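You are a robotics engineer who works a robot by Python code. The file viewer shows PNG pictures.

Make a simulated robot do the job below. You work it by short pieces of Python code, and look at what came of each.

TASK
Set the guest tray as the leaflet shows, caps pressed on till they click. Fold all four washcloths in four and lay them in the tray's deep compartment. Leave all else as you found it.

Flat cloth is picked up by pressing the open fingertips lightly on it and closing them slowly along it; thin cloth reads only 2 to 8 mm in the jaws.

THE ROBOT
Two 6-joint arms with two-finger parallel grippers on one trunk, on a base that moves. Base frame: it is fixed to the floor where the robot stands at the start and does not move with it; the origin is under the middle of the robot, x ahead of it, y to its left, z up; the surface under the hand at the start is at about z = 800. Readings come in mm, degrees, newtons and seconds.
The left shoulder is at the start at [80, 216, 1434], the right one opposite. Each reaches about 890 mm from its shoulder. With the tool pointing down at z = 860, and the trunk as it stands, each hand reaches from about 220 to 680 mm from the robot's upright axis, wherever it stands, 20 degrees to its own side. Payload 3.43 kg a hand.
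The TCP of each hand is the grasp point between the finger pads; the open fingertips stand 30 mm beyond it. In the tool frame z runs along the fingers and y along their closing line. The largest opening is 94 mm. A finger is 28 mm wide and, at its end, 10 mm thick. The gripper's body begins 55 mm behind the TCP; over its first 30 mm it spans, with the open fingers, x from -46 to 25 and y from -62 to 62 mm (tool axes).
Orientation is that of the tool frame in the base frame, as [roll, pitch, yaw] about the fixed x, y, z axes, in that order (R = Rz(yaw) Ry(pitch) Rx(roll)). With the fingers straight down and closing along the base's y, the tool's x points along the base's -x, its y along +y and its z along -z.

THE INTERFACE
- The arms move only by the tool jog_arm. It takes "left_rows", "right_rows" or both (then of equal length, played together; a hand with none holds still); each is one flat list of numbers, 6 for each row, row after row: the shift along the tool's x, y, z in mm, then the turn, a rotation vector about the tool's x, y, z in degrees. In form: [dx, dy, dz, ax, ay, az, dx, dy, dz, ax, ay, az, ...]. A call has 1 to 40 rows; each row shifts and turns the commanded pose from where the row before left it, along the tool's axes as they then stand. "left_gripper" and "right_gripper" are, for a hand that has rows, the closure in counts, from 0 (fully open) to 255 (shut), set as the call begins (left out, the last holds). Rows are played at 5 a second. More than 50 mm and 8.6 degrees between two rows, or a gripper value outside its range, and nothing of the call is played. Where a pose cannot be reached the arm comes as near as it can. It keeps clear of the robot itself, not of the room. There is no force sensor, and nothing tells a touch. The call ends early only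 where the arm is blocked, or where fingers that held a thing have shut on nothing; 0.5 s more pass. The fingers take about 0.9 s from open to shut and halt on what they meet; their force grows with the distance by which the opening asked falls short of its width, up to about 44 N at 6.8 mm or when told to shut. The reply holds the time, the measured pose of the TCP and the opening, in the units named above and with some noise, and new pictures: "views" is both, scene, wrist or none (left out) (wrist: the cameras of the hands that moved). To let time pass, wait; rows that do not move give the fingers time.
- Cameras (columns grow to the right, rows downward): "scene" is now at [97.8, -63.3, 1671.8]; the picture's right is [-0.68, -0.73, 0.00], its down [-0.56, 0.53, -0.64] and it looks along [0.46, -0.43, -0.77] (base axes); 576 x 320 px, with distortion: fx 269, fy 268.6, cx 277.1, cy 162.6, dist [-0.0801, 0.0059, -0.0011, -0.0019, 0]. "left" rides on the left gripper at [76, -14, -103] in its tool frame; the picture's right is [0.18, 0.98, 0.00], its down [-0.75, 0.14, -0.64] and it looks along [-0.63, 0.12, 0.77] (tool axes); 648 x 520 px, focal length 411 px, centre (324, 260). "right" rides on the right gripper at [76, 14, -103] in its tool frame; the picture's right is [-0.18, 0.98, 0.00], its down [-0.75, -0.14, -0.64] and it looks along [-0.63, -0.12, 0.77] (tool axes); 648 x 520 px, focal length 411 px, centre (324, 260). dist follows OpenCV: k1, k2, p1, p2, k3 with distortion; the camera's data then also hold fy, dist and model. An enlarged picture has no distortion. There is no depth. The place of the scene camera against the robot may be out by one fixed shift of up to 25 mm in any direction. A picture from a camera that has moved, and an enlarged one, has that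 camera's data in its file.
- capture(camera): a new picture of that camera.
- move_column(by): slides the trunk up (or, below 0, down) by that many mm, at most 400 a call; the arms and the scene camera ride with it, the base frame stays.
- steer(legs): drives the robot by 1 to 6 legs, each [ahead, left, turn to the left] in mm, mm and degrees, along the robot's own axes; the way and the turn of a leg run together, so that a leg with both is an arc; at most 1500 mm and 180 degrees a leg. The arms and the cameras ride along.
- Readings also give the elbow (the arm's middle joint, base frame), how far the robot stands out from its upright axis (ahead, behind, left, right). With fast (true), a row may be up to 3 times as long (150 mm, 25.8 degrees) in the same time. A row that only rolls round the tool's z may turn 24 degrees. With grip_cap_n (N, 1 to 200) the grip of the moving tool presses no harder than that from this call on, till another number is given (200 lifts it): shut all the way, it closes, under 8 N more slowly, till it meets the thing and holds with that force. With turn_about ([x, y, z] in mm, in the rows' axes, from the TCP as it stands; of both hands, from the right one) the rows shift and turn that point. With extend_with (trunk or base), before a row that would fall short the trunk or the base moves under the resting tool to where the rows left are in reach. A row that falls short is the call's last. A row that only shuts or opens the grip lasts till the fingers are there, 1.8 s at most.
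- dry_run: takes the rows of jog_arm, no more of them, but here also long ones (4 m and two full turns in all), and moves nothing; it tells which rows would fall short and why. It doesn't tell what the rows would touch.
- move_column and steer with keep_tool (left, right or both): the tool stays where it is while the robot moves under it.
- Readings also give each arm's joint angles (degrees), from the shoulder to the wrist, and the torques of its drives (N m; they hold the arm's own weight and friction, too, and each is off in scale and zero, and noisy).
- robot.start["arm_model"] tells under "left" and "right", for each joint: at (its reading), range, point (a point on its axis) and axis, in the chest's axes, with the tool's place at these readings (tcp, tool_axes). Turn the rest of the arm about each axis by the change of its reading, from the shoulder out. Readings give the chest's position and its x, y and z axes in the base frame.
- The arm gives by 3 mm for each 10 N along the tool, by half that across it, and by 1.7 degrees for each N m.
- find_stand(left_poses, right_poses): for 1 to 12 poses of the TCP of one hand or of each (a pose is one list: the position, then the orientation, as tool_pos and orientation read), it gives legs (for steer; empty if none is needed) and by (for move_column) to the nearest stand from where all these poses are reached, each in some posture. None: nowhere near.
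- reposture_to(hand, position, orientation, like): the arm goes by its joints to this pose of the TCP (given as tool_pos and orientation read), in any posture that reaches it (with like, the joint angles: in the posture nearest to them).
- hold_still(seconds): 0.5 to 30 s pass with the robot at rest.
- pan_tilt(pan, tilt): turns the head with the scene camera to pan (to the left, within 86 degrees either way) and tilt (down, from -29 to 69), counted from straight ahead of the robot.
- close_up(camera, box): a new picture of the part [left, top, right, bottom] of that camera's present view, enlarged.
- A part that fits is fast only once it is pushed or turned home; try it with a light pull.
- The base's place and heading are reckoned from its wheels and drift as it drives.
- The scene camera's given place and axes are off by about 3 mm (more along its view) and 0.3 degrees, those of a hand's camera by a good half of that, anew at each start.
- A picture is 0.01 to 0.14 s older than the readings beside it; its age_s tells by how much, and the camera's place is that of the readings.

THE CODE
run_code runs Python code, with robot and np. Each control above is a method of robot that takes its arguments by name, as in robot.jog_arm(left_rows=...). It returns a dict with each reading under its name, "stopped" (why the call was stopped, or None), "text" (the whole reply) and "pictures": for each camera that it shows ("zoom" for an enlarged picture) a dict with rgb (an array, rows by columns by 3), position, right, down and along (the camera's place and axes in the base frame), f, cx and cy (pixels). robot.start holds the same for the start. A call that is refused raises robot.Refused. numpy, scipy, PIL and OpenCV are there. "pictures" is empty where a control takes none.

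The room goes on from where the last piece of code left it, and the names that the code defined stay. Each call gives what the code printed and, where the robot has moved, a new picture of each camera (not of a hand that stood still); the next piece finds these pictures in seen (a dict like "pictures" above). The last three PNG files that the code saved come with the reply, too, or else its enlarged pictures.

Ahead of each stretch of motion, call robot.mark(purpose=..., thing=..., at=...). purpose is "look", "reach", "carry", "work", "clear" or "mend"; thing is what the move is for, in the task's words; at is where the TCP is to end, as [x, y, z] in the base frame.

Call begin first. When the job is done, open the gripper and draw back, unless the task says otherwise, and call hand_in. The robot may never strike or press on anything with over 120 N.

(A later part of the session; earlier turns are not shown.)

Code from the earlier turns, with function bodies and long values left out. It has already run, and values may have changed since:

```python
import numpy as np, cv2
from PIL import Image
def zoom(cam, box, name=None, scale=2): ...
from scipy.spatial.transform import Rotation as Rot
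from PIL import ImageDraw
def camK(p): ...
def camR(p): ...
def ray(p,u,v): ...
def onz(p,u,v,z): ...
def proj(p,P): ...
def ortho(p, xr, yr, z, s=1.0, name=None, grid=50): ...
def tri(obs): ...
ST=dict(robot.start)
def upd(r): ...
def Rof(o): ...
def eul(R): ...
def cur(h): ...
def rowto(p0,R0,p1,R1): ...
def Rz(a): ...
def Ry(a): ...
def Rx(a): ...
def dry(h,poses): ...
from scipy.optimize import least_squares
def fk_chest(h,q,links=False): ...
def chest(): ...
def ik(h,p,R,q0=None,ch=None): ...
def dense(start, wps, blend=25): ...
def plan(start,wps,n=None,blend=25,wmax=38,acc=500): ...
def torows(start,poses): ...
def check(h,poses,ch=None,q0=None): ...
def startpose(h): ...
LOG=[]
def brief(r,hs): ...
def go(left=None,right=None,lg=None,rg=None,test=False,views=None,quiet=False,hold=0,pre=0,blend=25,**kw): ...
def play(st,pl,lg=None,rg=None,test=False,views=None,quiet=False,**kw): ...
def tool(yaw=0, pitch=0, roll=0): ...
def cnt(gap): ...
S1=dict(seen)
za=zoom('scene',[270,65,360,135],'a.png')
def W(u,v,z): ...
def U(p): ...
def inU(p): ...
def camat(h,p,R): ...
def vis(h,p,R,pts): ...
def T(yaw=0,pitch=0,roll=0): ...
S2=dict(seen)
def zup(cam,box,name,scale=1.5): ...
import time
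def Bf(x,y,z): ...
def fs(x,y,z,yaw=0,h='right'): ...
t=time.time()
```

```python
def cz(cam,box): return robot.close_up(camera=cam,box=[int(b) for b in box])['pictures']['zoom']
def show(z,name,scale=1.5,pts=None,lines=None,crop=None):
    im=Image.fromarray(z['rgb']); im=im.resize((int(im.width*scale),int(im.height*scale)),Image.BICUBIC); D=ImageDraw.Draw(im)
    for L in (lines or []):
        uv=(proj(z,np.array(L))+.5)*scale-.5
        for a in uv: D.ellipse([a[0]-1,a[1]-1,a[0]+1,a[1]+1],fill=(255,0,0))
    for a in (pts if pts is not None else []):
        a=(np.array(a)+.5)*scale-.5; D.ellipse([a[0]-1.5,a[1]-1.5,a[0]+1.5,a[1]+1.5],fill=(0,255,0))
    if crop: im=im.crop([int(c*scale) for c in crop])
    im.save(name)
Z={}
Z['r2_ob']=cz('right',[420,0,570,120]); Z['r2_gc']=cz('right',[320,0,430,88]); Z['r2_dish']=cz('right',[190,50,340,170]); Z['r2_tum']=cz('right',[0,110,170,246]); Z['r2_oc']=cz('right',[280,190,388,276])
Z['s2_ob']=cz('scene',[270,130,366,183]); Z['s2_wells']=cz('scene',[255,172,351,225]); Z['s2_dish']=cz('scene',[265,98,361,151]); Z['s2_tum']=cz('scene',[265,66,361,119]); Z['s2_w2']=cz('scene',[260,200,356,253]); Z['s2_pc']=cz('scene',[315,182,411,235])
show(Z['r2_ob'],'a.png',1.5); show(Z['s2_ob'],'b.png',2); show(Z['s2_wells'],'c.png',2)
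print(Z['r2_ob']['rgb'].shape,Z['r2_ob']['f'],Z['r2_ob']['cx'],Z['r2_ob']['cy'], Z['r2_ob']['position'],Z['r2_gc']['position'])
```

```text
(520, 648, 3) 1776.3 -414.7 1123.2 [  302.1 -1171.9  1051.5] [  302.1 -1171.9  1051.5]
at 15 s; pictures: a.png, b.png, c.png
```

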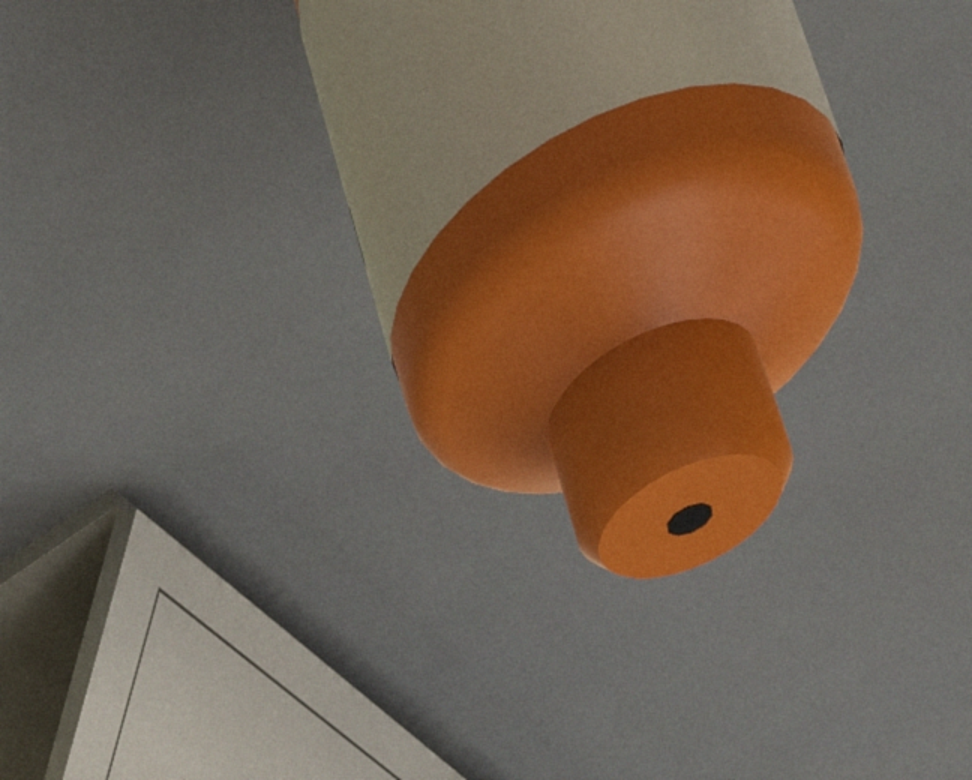

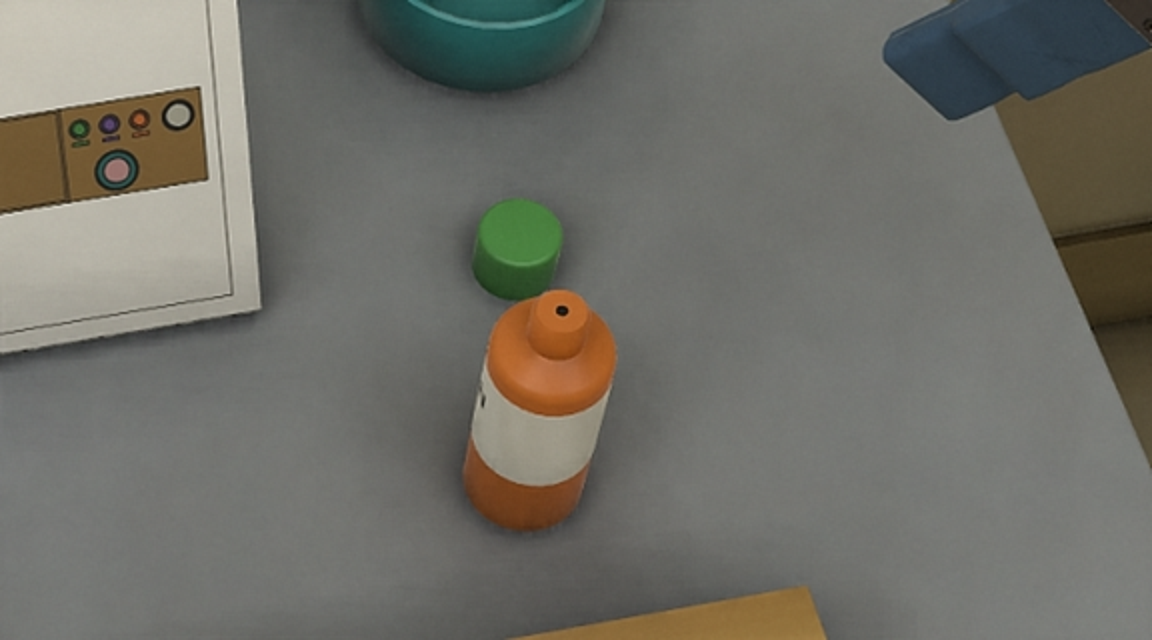

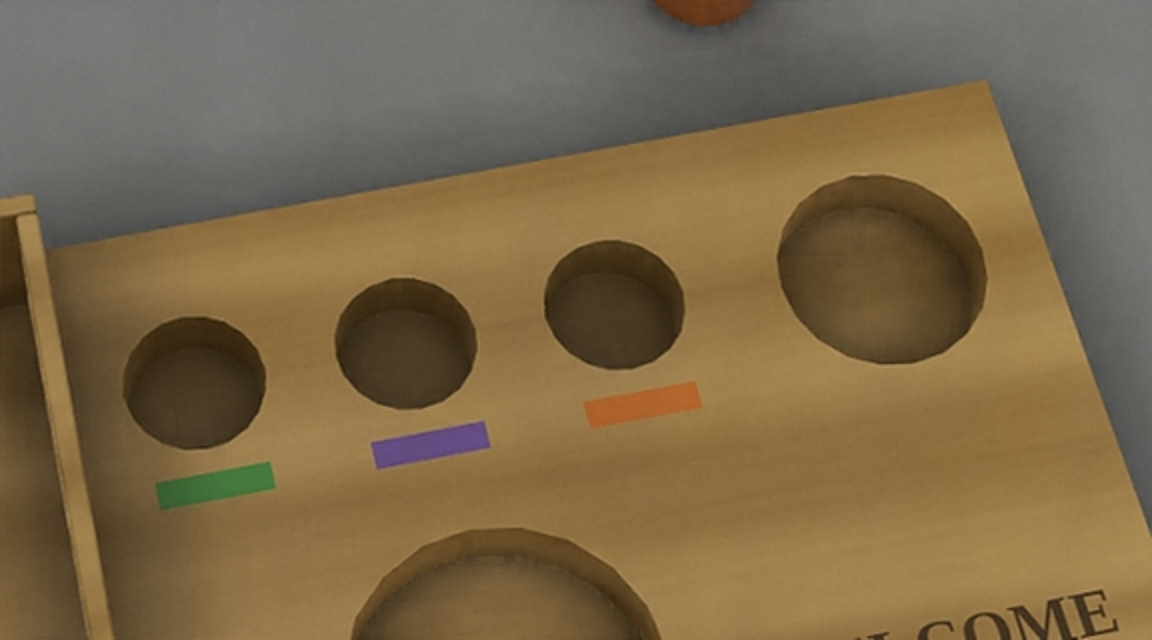

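```python
from scipy.ndimage import gaussian_filter, map_coordinates
def circ(c,r,a0=0,a1=360,n=72):
    a=np.radians(np.linspace(a0,a1,n,endpoint=(a1-a0<360))); return np.asarray(c,float)+r*np.stack([np.cos(a),np.sin(a),0*a],1)
def onzs(p,uv,z):
    uv=np.asarray(uv,float); K,d=camK(p)
    n=cv2.undistortPointsIter(uv[:,None,:].copy(),K,d,None,None,(3,50,1e-9))[:,0]
    w=np.c_[n,np.ones(len(n))]@camR(p); o=np.array(p['position'],float)
    return o+w*((z-o[2])/w[:,2])[:,None]
def edges(p,c,r,a0=0,a1=360,k=6,n=72,sig=1.2):
    A=proj(p,circ(c,r,a0,a1,n)); B=proj(p,circ(c,r+.01,a0,a1,n)); Tn=proj(p,circ(c,r,a0+.1,a1+.1,n))-A
    N=np.c_[-Tn[:,1],Tn[:,0]]; N/=np.linalg.norm(N,axis=1)[:,None]; N*=np.sign(((B-A)*N).sum(1))[:,None]
    im=gaussian_filter(p['rgb'].astype(float),(sig,sig,0)); t=np.arange(-k,k+.01,.25); out=[]; H,Wd=im.shape[:2]
    for a,nn in zip(A,N):
        s=a+t[:,None]*nn
        if s.min()<1 or s[:,0].max()>Wd-2 or s[:,1].max()>H-2: continue
        v=np.stack([map_coordinates(im[...,j],[s[:,1],s[:,0]],order=1) for j in range(3)],1)
        g=np.linalg.norm(v[4:]-v[:-4],axis=1); i=g.argmax()
        if 0<i<len(g)-1: out.append(s[i+2])
    return np.array(out)
def fitc(p,uv,z,r=None):
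    X=onzs(p,uv,z)[:,:2]; c0=X.mean(0); r0=np.linalg.norm(X-c0,axis=1).mean()
    A=np.c_[2*X,np.ones(len(X))]; s=np.linalg.lstsq(A,(X**2).sum(1),rcond=None)[0]; c0=s[:2]; r0=np.sqrt(s[2]+c0@c0)
    f=(lambda x:np.linalg.norm(X-x[:2],axis=1)-(r or x[2]))
    s=least_squares(f,[*c0,r or r0],loss='cauchy',f_scale=.2)
    return np.r_[s.x[:2],z],(r or s.x[2]),np.abs(s.fun)
def circle(p,c,r,a0=0,a1=360,k=10,fixr=False):
    for kk in (k,max(k/2,2.5),2.5):
        uv=edges(p,c,r,a0,a1,kk); c,r,e=fitc(p,uv,c[2],r if fixr else None)
    return c,r,uv[e<max(.4,2.5*np.median(e))]
def c3(p,pts,z,scale=1,**kw):
    c,r,_=fitc(p,(np.array(pts,float)+.5)/scale-.5,z); return circle(p,c,r,**kw)
show(Z['r2_dish'],'a.png',1.5); show(Z['s2_dish'],'b.png',2); show(Z['r2_tum'],'c.png',1.5)
```

```text
at 15 s; pictures: a.png, b.png, c.png
```

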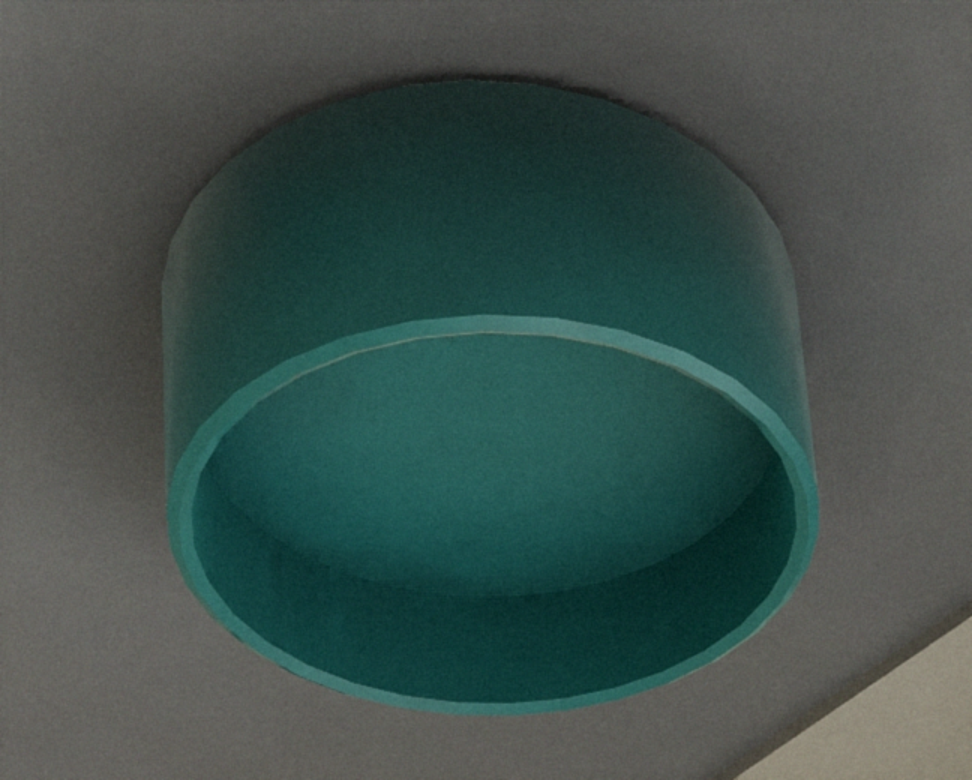

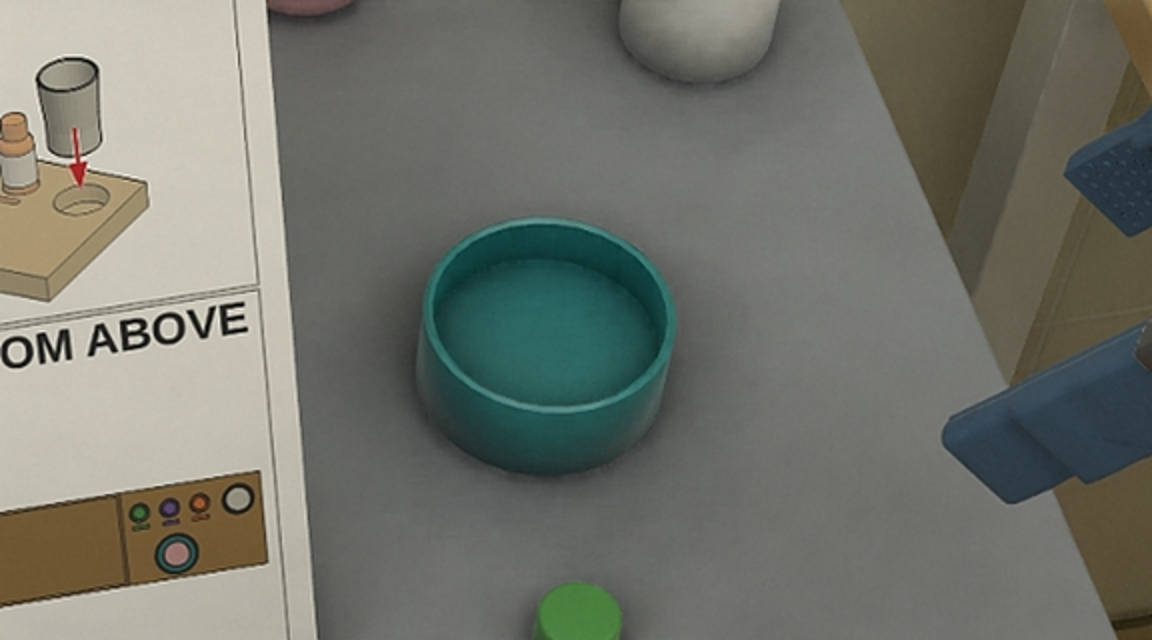

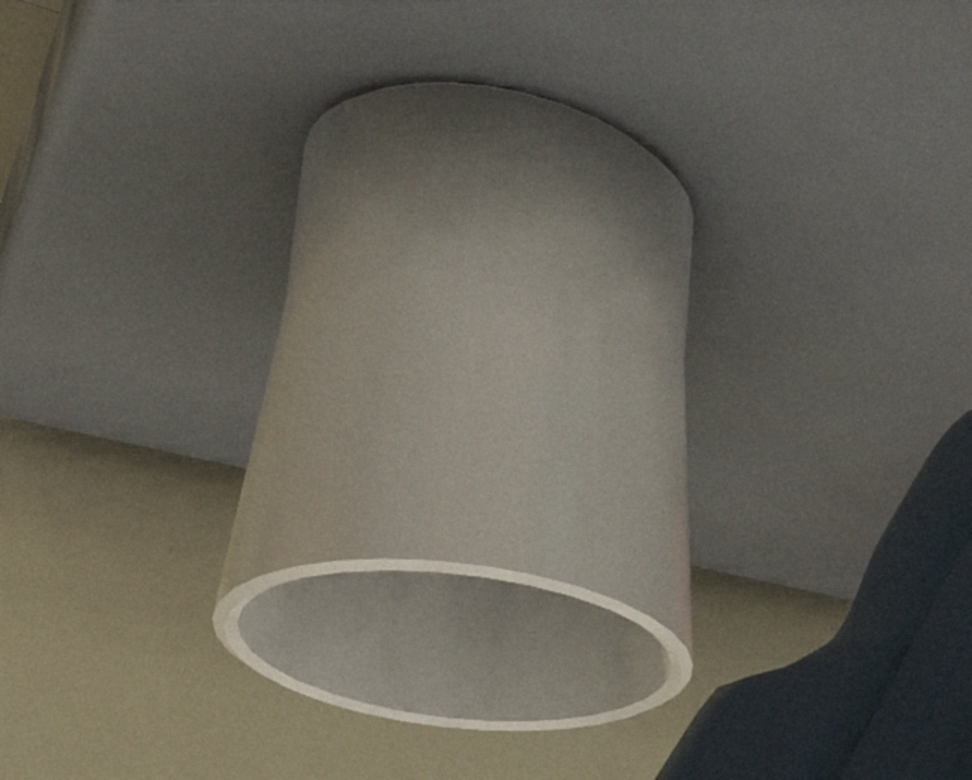

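```python
def px(a,s): return (np.array(a,float)+.5)/s-.5
def cpix(p,c): return proj(p,c)
obs={}
# name: list of (picture, pixel, is_scene)
obs['hole']=[(Z['r2_ob'],px((689,519),1.5),0),(Z['s2_ob'],px((562,311),2),1)]
obs['frame']=[(Z['r2_ob'],px((159,590),1.5),0),(Z['s2_ob'],px((231,293),2),1),(S1['right'],np.array([593.5,183.]),0)]
obs['traycorner']=[(S1['right'],np.array([441.,120.]),0),(Z['s2_wells'],px((987,81),2),1)]
c,r,_=c3(Z['r2_dish'],[(167,510),(480,315),(819,510),(500,715)],840,1.5,k=4); print('dish r',U(c),r); o1=(Z['r2_dish'],cpix(Z['r2_dish'],c),0)
c,r,_=c3(Z['s2_dish'],[(423,310),(545,218),(677,320),(555,413)],840,2,k=2.5); print('dish s',U(c),r); o2=(Z['s2_dish'],cpix(Z['s2_dish'],c),1)
c,r,_=c3(S1['right'],[(451,285),(475,298),(495,294),(470,269)],840,1,k=2.5); print('dish r1',U(c),r)
obs['dish']=[o1,o2]
c,r,_=c3(Z['r2_tum'],[(214,620),(400,559),(692,668),(510,730)],890,1.5,k=4); print('tum r',U(c),r); o1=(Z['r2_tum'],cpix(Z['r2_tum'],c),0)
c,r,_=c3(za,[(604,185),(665,145),(743,198),(680,241)],890,2,k=2.5); print('tum s',U(c),r); o2=(za,cpix(za,c),2)
obs['tum']=[o1,o2]
c,r,_=c3(S1['right'],[(462,45),(490,75),(558,10),(545,45)],822,1,k=3); print('twell r',U(c),r); o1=(S1['right'],cpix(S1['right'],c),0)
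c,r,_=c3(Z['s2_wells'],[(778,255),(870,175),(987,285),(895,364)],822,2,k=3); print('twell s',U(c),r); o2=(Z['s2_wells'],cpix(Z['s2_wells'],c),1)
obs['twell']=[o1,o2]
c,r,_=c3(Z['s2_ob'],[(476,236),(518,198),(563,235),(520,266)],824,2,k=2.5); print('gc s',U(c),r); o2=(Z['s2_ob'],cpix(Z['s2_ob'],c),1)
c,r,_=c3(S2['right'],[(357,42),(376,28),(396,42),(376,58)],824,1,k=2.5); c,r,_=circle(Z['r2_gc'],c,r,k=6); print('gc r',U(c),r); o1=(Z['r2_gc'],cpix(Z['r2_gc'],c),0)
obs['gcap']=[o1,o2]
def adj(p,x):
    q=dict(p); q['position']=np.array(p['position'])+Rz(ST['robot x, y, heading'][2])@x[:3]
    A=Rot.from_rotvec(x[3:6],degrees=True).as_matrix()@camR(p); q['right'],q['down'],q['along']=A; return q
def bundle(obs):
    names=list(obs); X0=[tri([(p,*uv) for p,uv,s in obs[n]])[0] for n in names]
    def f(x):
        e=[]
        for i,n in enumerate(names):
            X=x[6+3*i:9+3*i]
            for p,uv,s in obs[n]:
                q=adj(p,x) if s else p
                e+=list((proj(q,X)-uv)/p['f']*np.linalg.norm(X-q['position'])/(.7 if not s else .5))
        return np.r_[e,x[:3]/25,x[3:6]/.3]
    s=least_squares(f,np.r_[np.zeros(6),np.ravel(X0)])
    print('scene adj',s.x[:6].round(2),'res',s.fun.round(1))
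    return s.x[:6],{n:s.x[6+3*i:9+3*i] for i,n in enumerate(names)}
SX,PT=bundle(obs)
for n in PT: print(n,U(PT[n]).round(1))
```

```text
dish r [ 856.66035436 -857.74423923  840.        ] 41.31101430866814
dish s [ 890.65046992 -860.11998992  840.        ] 42.115569582704595
dish r1 [ 852.88848228 -856.34690528  840.        ] 39.881718398016304
tum r [ 998.83524758 -956.47056941  890.        ] 31.504735240442155
tum s [1040.35066796 -958.94653338  890.        ] 32.30058746933285
twell r [ 561.36619767 -829.50936468  822.        ] 30.40727233121831
twell s [ 587.71459743 -845.07160688  822.        ] 29.963324240018547
gc s [ 780.12947724 -842.37994163  824.        ] 13.188208166568971
gc r [ 748.87893774 -840.72476096  824.        ] 12.94997059472669
scene adj [-23.82   6.46  -6.44   0.12  -0.1   -0.1 ] res [ 0.2 -0.4 -0.1 -0.4  0.   0.4  0.   0.  -0.2 -0.3 -0.1  0.2 -0.1  0.2
 -0.1  0.2 -0.   0.2  0.2 -0.2  0.1 -0.2 -0.  -0.2  0.  -0.2 -0.2  0.4
  0.1  0.4 -1.   0.3 -0.3  0.4 -0.3 -0.3]
hole [ 672.6 -818.1  897.8]
frame [ 751.5 -743.   812.2]
traycorner [ 603.  -880.7  837.7]
dish [ 861.1 -854.4  836.1]
tum [1011.3 -953.7  884.5]
twell [ 552.7 -833.7  835.9]
gcap [ 751.6 -836.8  819.6]
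at 15 s; pictures: none, as the robot has not moved
```

```python
def sc(p): return adj(p,SX)
def arcz(p,pts,scale,cxy,r=None,z0=800):
    uv=px(pts,scale)
    def f(x):
        X=onzs(p,uv,x[0]); return np.linalg.norm(X[:,:2]-cxy[:2],axis=1)-(r or x[1])
    s=least_squares(f,[z0,r or 20]); return s.x.round(1),s.fun.round(1)
c,r,_=c3(Z['r2_dish'],[(167,510),(480,315),(819,510),(500,715)],PT['dish'][2],1.5,k=4); print('dish',U(c),r)
print('dish bottom',arcz(Z['r2_dish'],[(480,80),(300,120),(660,118),(200,200),(770,215)],1.5,c))
c,r,_=c3(Z['r2_tum'],[(214,620),(400,559),(692,668),(510,730)],PT['tum'][2],1.5,k=4); print('tum',U(c),r)
print('tum bottom',arcz(Z['r2_tum'],[(440,82),(340,103),(560,103),(660,162),(312,128),(690,200)],1.5,c))
print('bottle bottom',arcz(sc(Z['s2_ob']),[(525,529),(480,511),(568,511),(466,487),(583,487)],2,PT['hole']))
print('label top',arcz(Z['r2_ob'],[(730,83),(600,113),(480,192),(410,283),(810,103)],1.5,PT['hole'],z0=870))
print('neck base',arcz(Z['r2_ob'],[(710,318),(620,345),(560,398),(750,335)],1.5,PT['hole'],z0=885))
print('neck top',arcz(Z['r2_ob'],[(740,454),(650,484),(600,555),(645,578),(745,538),(786,480)],1.5,PT['hole'],z0=895))
for nm,pts in (('g',[(123,385),(195,317),(266,380),(195,449)]),('p',[(335,345),(403,278),(477,340),(410,409)]),('o',[(545,300),(610,240),(685,305),(620,370)])):
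    for zz in (830,836):
        c,r,_=c3(sc(Z['s2_wells']),pts,zz,2,k=3); print(nm,U(c).round(1),round(r,1))
    print('floor',arcz(sc(Z['s2_wells']),{'g':[(195,347)],'p':[(403,309)],'o':[(607,272)]}[nm],2,c,r=r))
show(Z['r2_gc'],'a.png',1.5); show(Z['s2_w2'],'b.png',2); show(Z['s2_pc'],'c.png',2)
```

```text
dish [ 860.90591825 -854.47309001  836.13468293] 42.06544164573204
dish bottom (array([801.5,  41.6]), array([ 0. , -0.5,  0.6, -0.5,  0.3]))
tum [1011.37679586 -953.81667557  884.5153376 ] 32.45382197799081
tum bottom (array([799.7,  27.9]), array([ 0.1, -0.2,  0.2, -0.5,  0.1,  0.2]))
bottle bottom (array([804.2,  18.2]), array([ 0.1,  0.3, -0.6, -0. ,  0.3]))
label top (array([870.7,  18.4]), array([ 0. ,  0.1, -0.1, -0.1,  0.1]))
neck base (array([884.7,   8.3]), array([ 0. , -0.1,  0.1, -0.1]))
neck top (array([897.9,   7.2]), array([-0.1, -0.1,  0.1,  0.1, -0.2,  0.2]))
g [ 558.4 -638.1  830. ] 19.8
g [ 555.9 -637.7  836. ] 19.6
floor (array([815.1,  19.6]), array([0.]))
p [ 558.7 -698.1  830. ] 19.8
p [ 556.1 -697.3  836. ] 19.6
floor (array([815.2,  19.6]), array([-0.]))
o [ 558.9 -758.2  830. ] 19.8
o [ 556.3 -757.   836. ] 19.7
floor (array([815. ,  19.7]), array([-0.]))
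at 15 s; pictures: a.png, b.png, c.png
```

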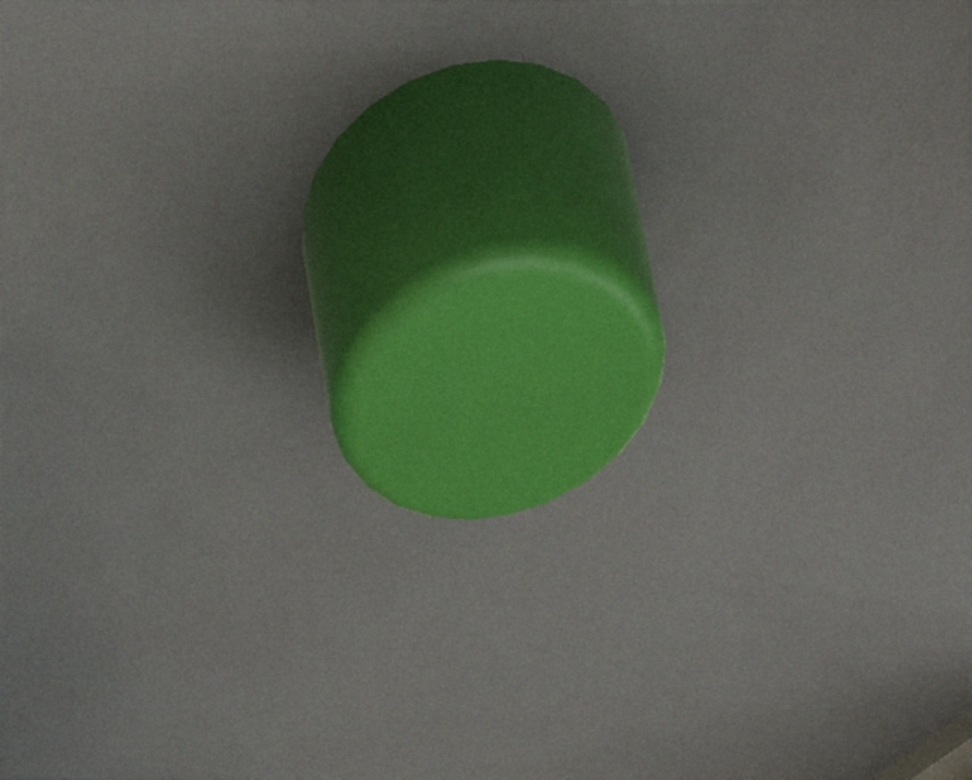

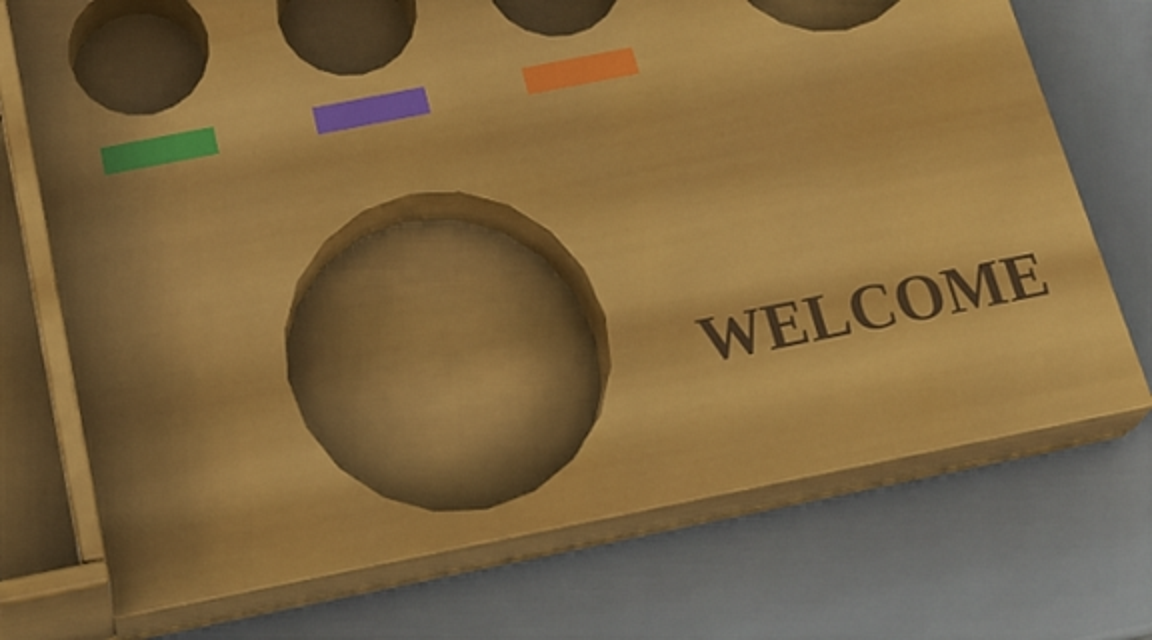

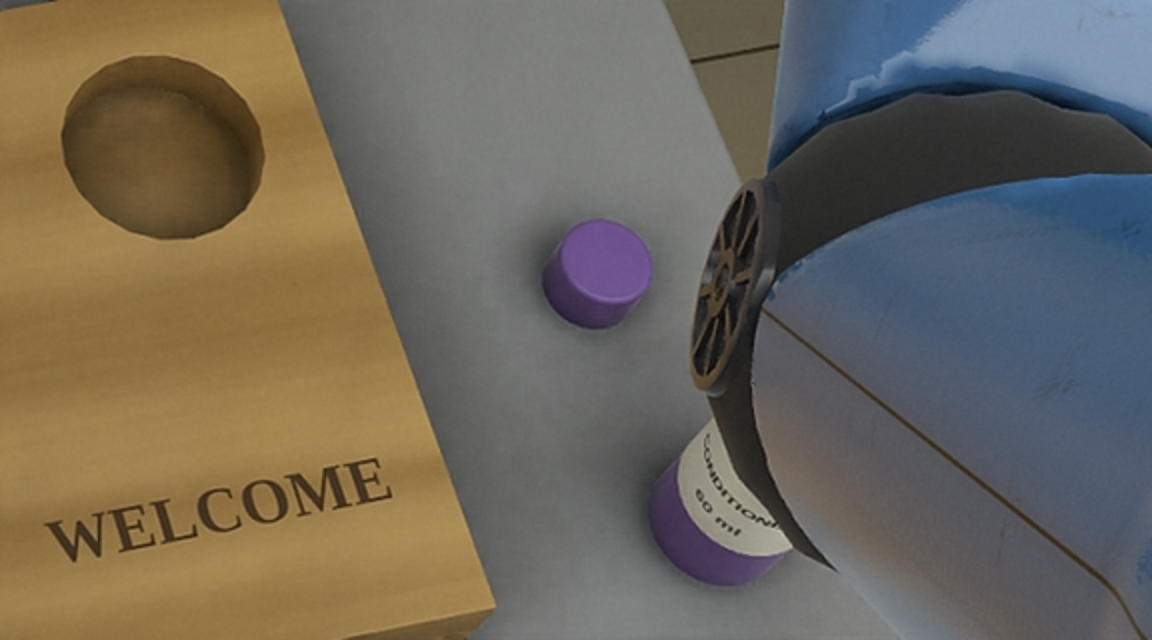

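```python
ob=PT['hole'].copy()
pre=np.r_[ob[:2],952]
robot.mark(purpose='reach', thing='orange bottle', at=[float(ob[0]),float(ob[1]),870.])
go(right=[(pre,T(90,0))],test=True)
r=go(right=[(pre,T(90,0))],rg=cnt(62))
```

```text
right: err 0.0 qmin [   4.   19.    0.   83.    0. -106.  -93.] qmax [  29.   24.    0.   88.   31. -101.  -74.] elbow min z [ 114. -870. 1102.]
9 rows; every row is in reach
t=16.6 stopped=None
 right: [410.4, -977.7, 951.4] [-180.0, -0.2, -106.6] gap 62.1 q [4.2, 18.7, 0.0, 87.8, -0.2, -106.4, -93.2]
   tq [0.82, 20.85, -0.31, 7.02, 0.0, 0.07, 0.11] err [-0.5 -1.5 -0.6] [-0.2  0.1 -0. ]
 right joints allow a turn about the tool's z of: [260.0, -70.0]
 chest [-47.5, -590.3, 1433.6]
at 17 s; pictures: scene, right
```

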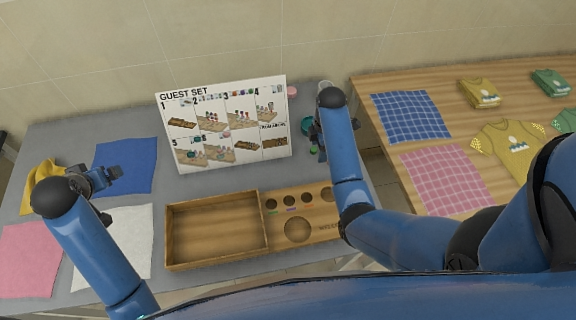

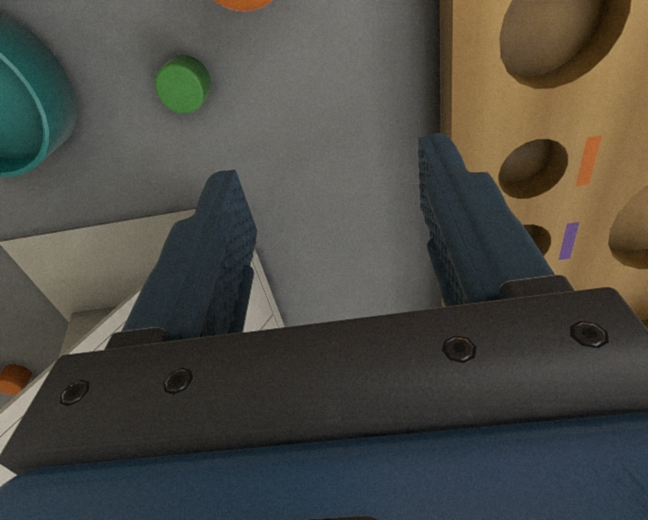

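```python
S3=dict(seen)
c=S3['right']
print(U(c['position']), U(c['along']), c['age_s'])
for n in PT: print(n, proj(c,PT[n]).round())
print(proj(c,np.r_[PT['hole'][:2],800]).round(), proj(c,np.array(ST['right_tool_pos'])))
z=cz('right',[140,0,400,208]); show(z,'a.png',1.5)
z=cz('scene',[280,110,376,190]); show(z,'b.png',2)
print(LOG[-1]['text'])
```

```text
[ 657.17541173 -895.68236458 1055.1       ] [ 0.1185931   0.62743035 -0.7696    ] 0.124
hole [322. 165.]
frame [234. 223.]
traycorner [460. -66.]
dish [-38. 110.]
tum [-10000. -10000.]
twell [565.  33.]
gcap [178.  94.]
[323.  90.] [320.68756207 239.23119064]
time: 16.6
left_tool_pos: [510.8, -371.9, 1089.9]
left_orientation: [-179.9, 39.8, 179.7]
left_finger_gap: 94.1
left_joint angles: [21.9, -1.4, 0.0, 131.7, 4.4, -90.7, -5.1]
left_joint torques: [-0.54, 10.0, 0.46, 5.14, 0.18, 0.53, -0.08]
left_elbow: [115.0, -401.0, 1071.0]
right_tool_pos: [410.4, -977.7, 951.4]
right_orientation: [-180.0, -0.2, -106.6]
right_finger_gap: 62.1
right_joint angles: [4.2, 18.7, 0.0, 87.8, -0.2, -106.4, -93.2]
right_joint torques: [0.82, 20.85, -0.31, 7.02, 0.0, 0.07, 0.11]
right_elbow: [114.0, -871.0, 1102.0]
right joints allow a turn about the tool's z of: [260.0, -70.0]
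trunk travel left (down, up): [-765.0, 75.0]
robot x, y, heading: [-45.4, -590.7, -15.5]
stands out: [590.0, 340.0, 420.0, 360.0]
chest position: [-47.5, -590.3, 1433.6]
chest axes: [[0.9636, -0.2674, -0.0003], [0.2674, 0.9636, -0.0002], [0.0003, 0.0001, 1.0]]
head pan, tilt: [-12.1, 58.0]
at 17 s; pictures: a.png, b.png
```

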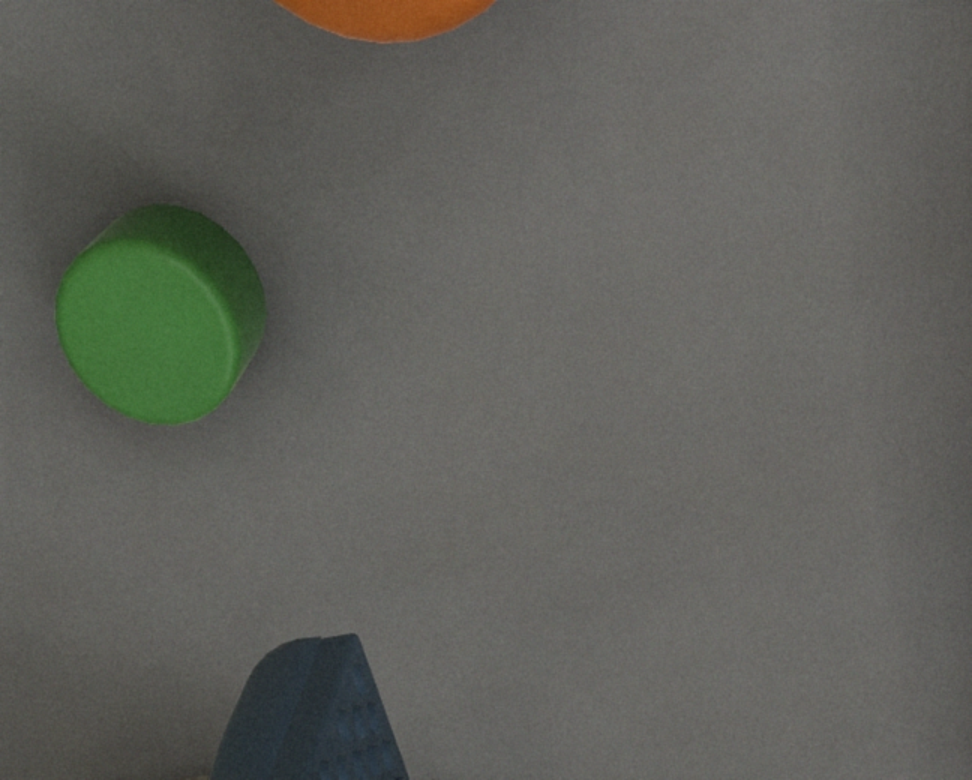

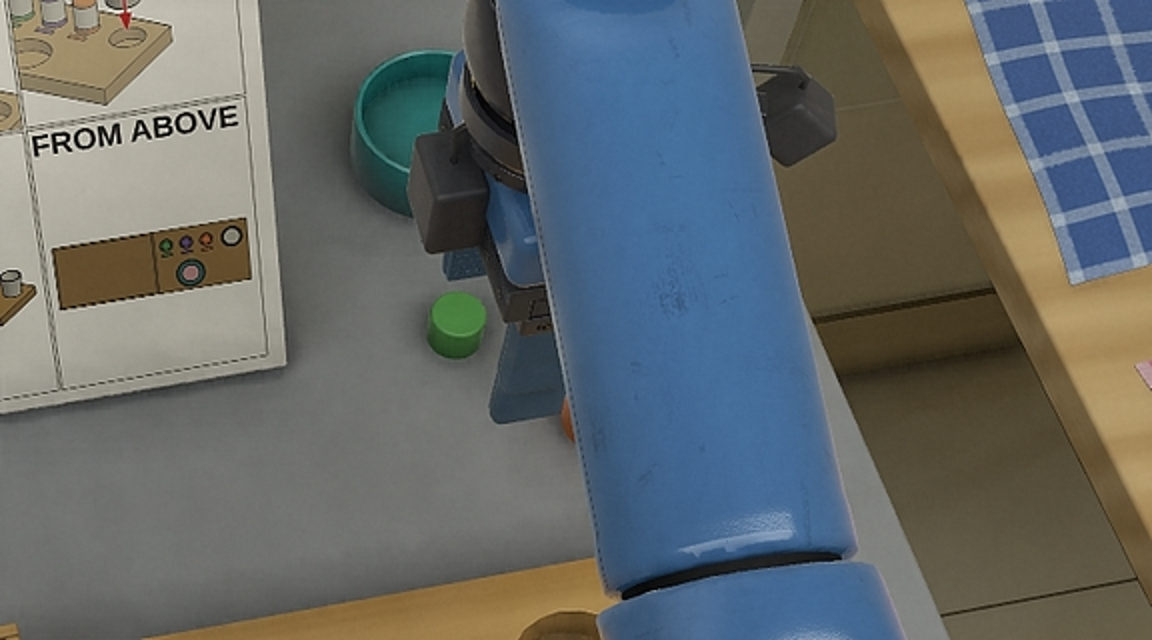

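```python
zr=cz('right',[190,0,298,86]); zs=cz('scene',[290,135,386,188])
show(zr,'a.png',1.5); 
uv=px([(277,1),(310,22),(350,38),(390,42),(430,36),(470,18),(494,1)],1.5)
z1=cz('right',[140,0,400,208])
for zz in (818,836,860,876):
    c,r,e=fitc(z1,uv,zz); print(zz,U(c).round(1),round(r,1),e.round(1))
c,r,e=fitc(z1,uv,876,18.)
print(U(c))
show(sc(zs),'b.png',2,lines=[circ(np.r_[c[:2],h],18,n=40) for h in (801,876)])
print(U(onz(sc(zs),*px((400,300),2),810)))
```

```text
818 [ 698.7 -891.9  818. ] 24.1 [0.  0.  0.1 0.  0.1 0.1 0.1]
836 [ 695.5 -892.2  836. ] 22.2 [0.  0.  0.1 0.  0.  0.1 0.1]
860 [ 691.3 -892.6  860. ] 19.8 [0.  0.  0.1 0.  0.  0.1 0.1]
876 [ 688.5 -892.8  876. ] 18.2 [0.  0.  0.1 0.  0.  0.1 0.1]
[ 688.55838483 -892.64618599  876.        ]
[ 703.29241799 -863.658691    810.        ]
at 17 s; pictures: a.png, b.png
```

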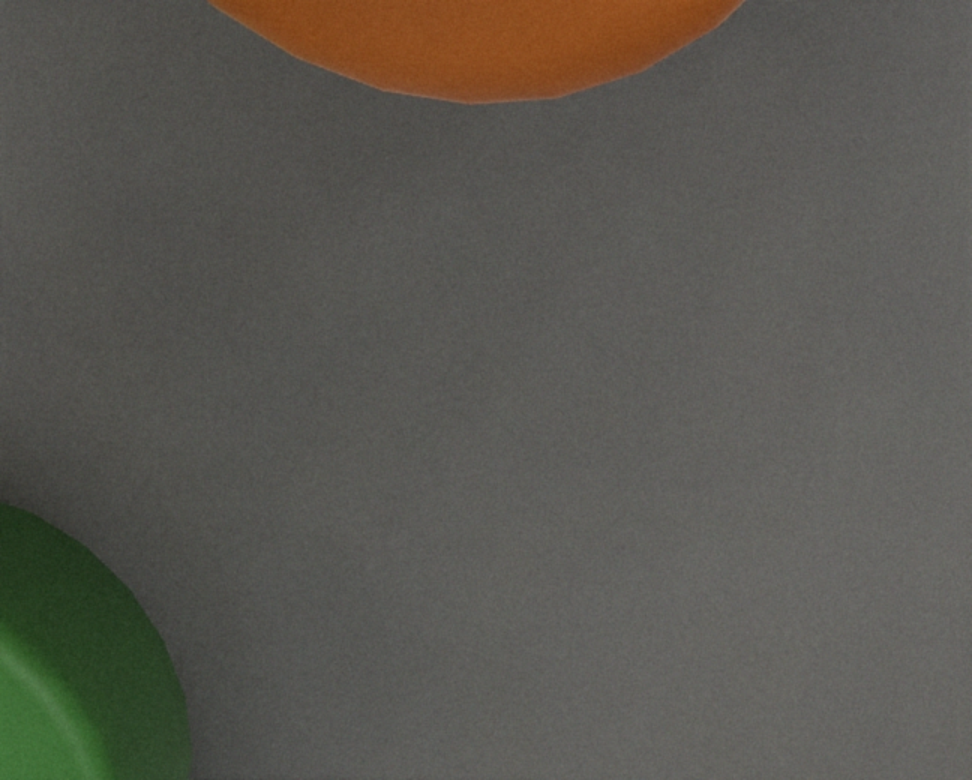

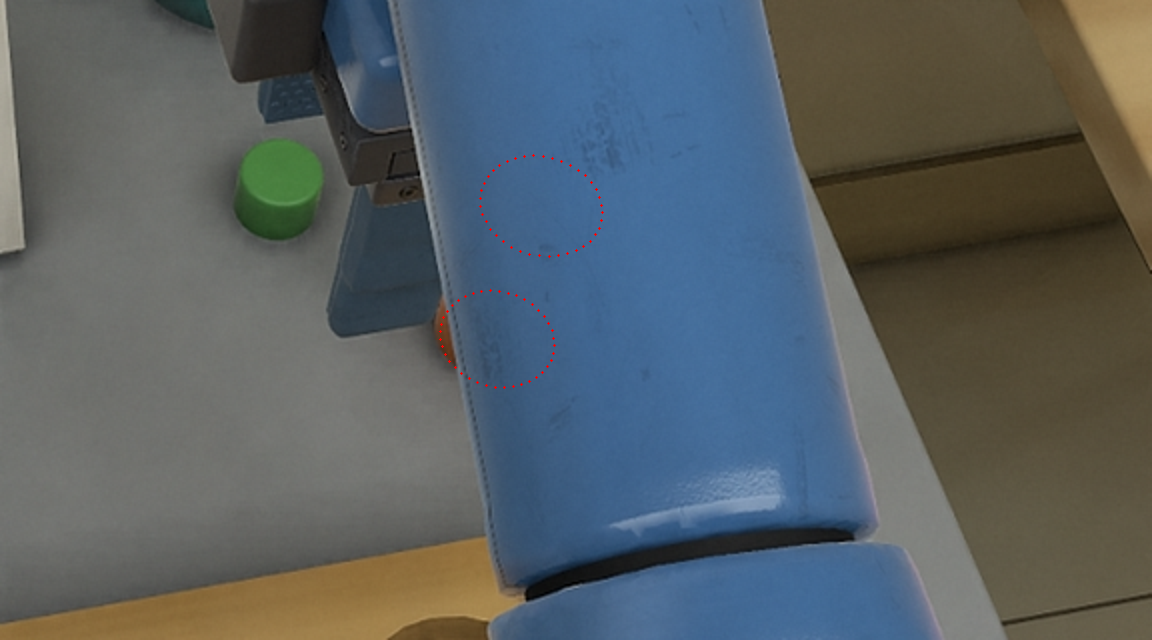

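```python
OB=np.r_[c[:2],898]
Z['r3_ow']=cz('right',[490,115,620,219]); Z['r3_tw']=cz('right',[490,0,648,126]); Z['r3_gc']=cz('right',[130,40,238,126]); Z['r3_oc']=cz('right',[0,335,108,421]); Z['r3_pw']=cz('right',[510,190,648,300])
show(Z['r3_ow'],'a.png',1.5); show(Z['r3_tw'],'b.png',1.5); show(Z['r3_oc'],'c.png',1.5)
```

```text
at 17 s; pictures: a.png, b.png, c.png
```

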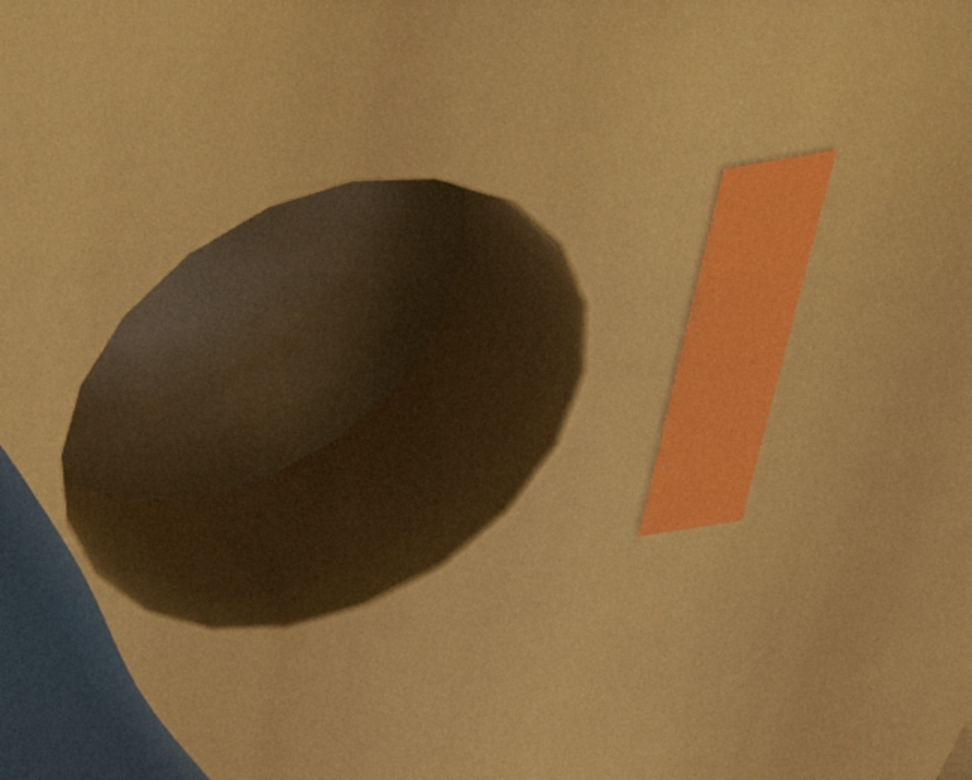

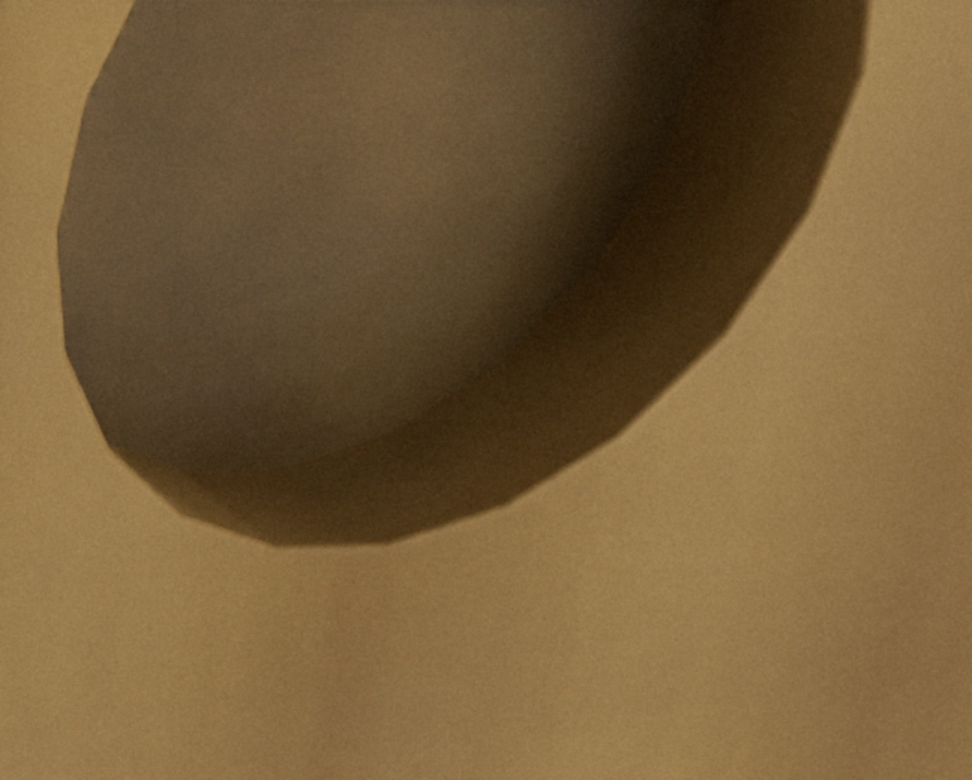

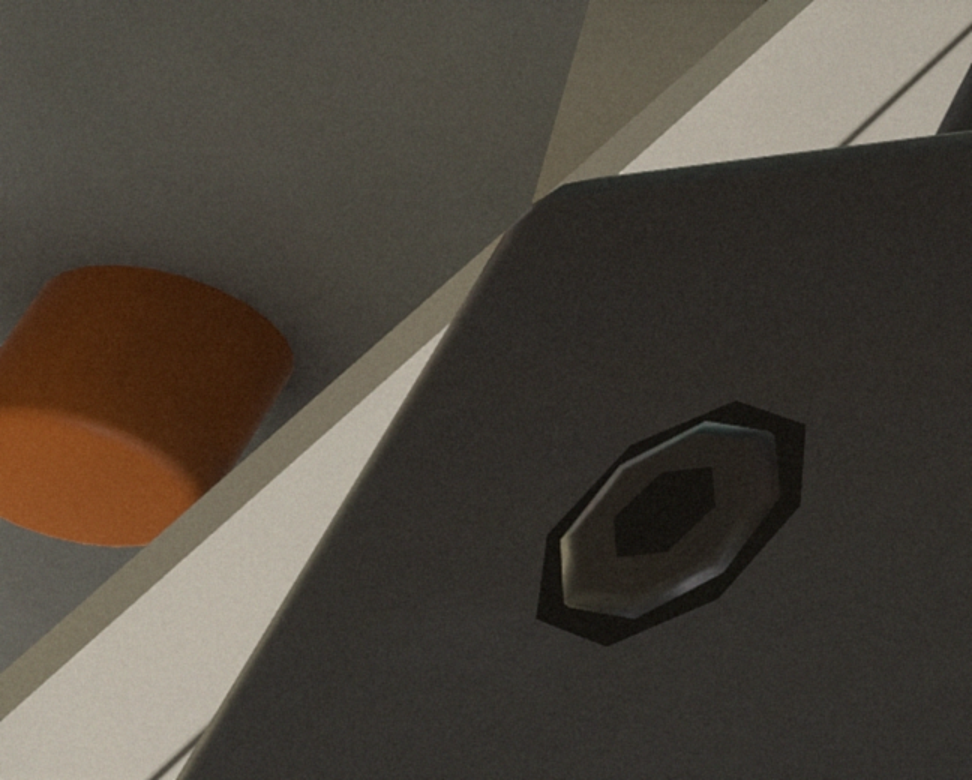

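```python
def ob_(p,c,s): return (p,proj(p,c),s)
c,r,_=c3(Z['r3_ow'],[(62,460),(400,180),(587,305),(250,627)],832,1.5,k=4); print('ow r3',U(c),r); o1=ob_(Z['r3_ow'],c,0)
c,r,_=c3(sc(Z['s2_wells']),[(545,300),(610,240),(685,305),(620,370)],832,2,k=3); print('ow s',U(c),r); o2=(Z['s2_wells'],proj(sc(Z['s2_wells']),c),1)
obs['owell']=[o1,o2]
c,r,_=c3(Z['r3_tw'],[(57,240),(280,547),(620,435),(862,70)],832,1.5,k=4); print('tw r3',U(c),r); obs['twell']=obs['twell'][:2]+[ob_(Z['r3_tw'],c,0)]
c,r,_=c3(S3['right'],[(156,85),(178,65),(202,90),(185,113)],820,1,k=2.5); c,r,uv=circle(Z['r3_gc'],c,r,k=8); print('gc r3',U(c),r); obs['gcap']=obs['gcap'][:2]+[ob_(Z['r3_gc'],c,0)]
show(Z['r3_gc'],'a.png',1.5,pts=uv)
obs['om1']=[(Z['r3_ow'],px((835,149),1.5),0),(Z['s2_wells'],px((702,407),2),1)]
obs['om2']=[(Z['r3_ow'],px((640,536),1.5),0),(Z['s2_wells'],px((584,402),2),1)]
def hadj(p,x):
    # mount error of a hand camera, in the camera's own axes
    q=dict(p); A=camR(p); q['position']=np.array(p['position'])+A.T@x[:3]
    q['right'],q['down'],q['along']=Rot.from_rotvec(x[3:6],degrees=True).as_matrix()@A; return q
def bundle2(obs,skip=()):
    obs={n:[o for o in v if not any(o[0] is s for s in skip)] for n,v in obs.items()}; obs={n:v for n,v in obs.items() if len(v)>1}
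    names=list(obs); X0=[tri([(p,*uv) for p,uv,s in obs[n]])[0] for n in names]
    def f(x):
        e=[]
        for i,n in enumerate(names):
            X=x[12+3*i:15+3*i]
            for p,uv,s in obs[n]:
                q=adj(p,x) if s else hadj(p,x[6:12])
                e+=list((proj(q,X)-uv)/p['f']*np.linalg.norm(X-q['position'])/(.6 if not s else .4))
        return np.r_[e,x[:3]/25,x[3:6]/.3,x[6:9]/1.5,x[9:12]/.18]
    s=least_squares(f,np.r_[np.zeros(12),np.ravel(X0)])
    print('scene adj',s.x[:6].round(2),'hand',s.x[6:12].round(2)); k=0
    for i,n in enumerate(names):
        m=2*len(obs[n]); print(n,U(s.x[12+3*i:15+3*i]).round(1),s.fun[k:k+m].round(1)); k+=m
    return s.x[:6],s.x[6:12],{n:s.x[12+3*i:15+3*i] for i,n in enumerate(names)}
a=bundle2(obs); b=bundle2(obs,[S1['right']])
```

```text
ow r3 [ 556.31180668 -759.256969    832.        ] 19.75258169557902
ow s [ 558.00349493 -757.83059891  832.        ] 19.751871548291533
tw r3 [ 552.12728239 -836.23232776  832.        ] 29.47210128848476
gc r3 [ 749.45788714 -838.99949631  820.        ] 13.19276961884434
scene adj [-23.82   7.76  -0.61   0.15  -0.19  -0.2 ] hand [-2.36  1.79 -1.2   0.06  0.03  0.02]
hole [ 674.3 -819.4  899. ] [ 0.4 -0.6 -0.2 -0.7]
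frame [ 753.8 -744.2  812.8] [-0.3 -0.4  0.2  0.   0.6  0.2]
traycorner [ 605.  -882.9  836.8] [-0.1  0.2 -0.1  0.2]
dish [ 863.2 -856.2  837.6] [ 0. -0.  0. -0.]
tum [1013.3 -956.1  886.6] [ 0.1 -0.1  0.  -0.1]
twell [ 554.6 -835.6  834.1] [-0.9  0.1 -0.2  0.1  0.3  0.7]
gcap [ 753.2 -838.3  820.8] [ 0.5 -0.1  0.1  0.5 -1.   0.2]
owell [ 558.7 -758.5  833.6] [-0.1  0.2  0.1  0.1]
om1 [ 523.7 -774.5  833.9] [-0.1  0.1  0.1  0.1]
om2 [ 531.5 -742.7  834. ] [ 0.1 -0.2 -0.2 -0.1]
scene adj [-18.84   0.81 -11.92   0.22  -0.15  -0.11] hand [-0.29 -0.5  -0.9  -0.02 -0.03  0.07]
hole [ 671.4 -821.9  899.4] [ 0.2 -0.4 -0.1 -0.4]
frame [ 749.3 -747.7  814.5] [-0.1  0.1  0.   0.1]
dish [ 857.2 -857.8  838.8] [-0.1  0.1 -0.   0.1]
tum [1005.  -955.7  886.9] [ 0.1 -0.1  0.  -0.1]
twell [ 553.7 -838.2  835.3] [ 0.1  0.  -0.   0.1]
gcap [ 749.1 -840.4  822.2] [ 0.   0.1  0.1  0.4 -0.4  0.1]
owell [ 557.6 -762.1  835. ] [-0.  0.  0.  0.]
om1 [ 523.1 -778.   835.4] [-0.   0.1  0.1  0. ]
om2 [ 530.8 -746.7  835.5] [ 0.2 -0.3 -0.3 -0.2]
at 17 s; pictures: a.png
```

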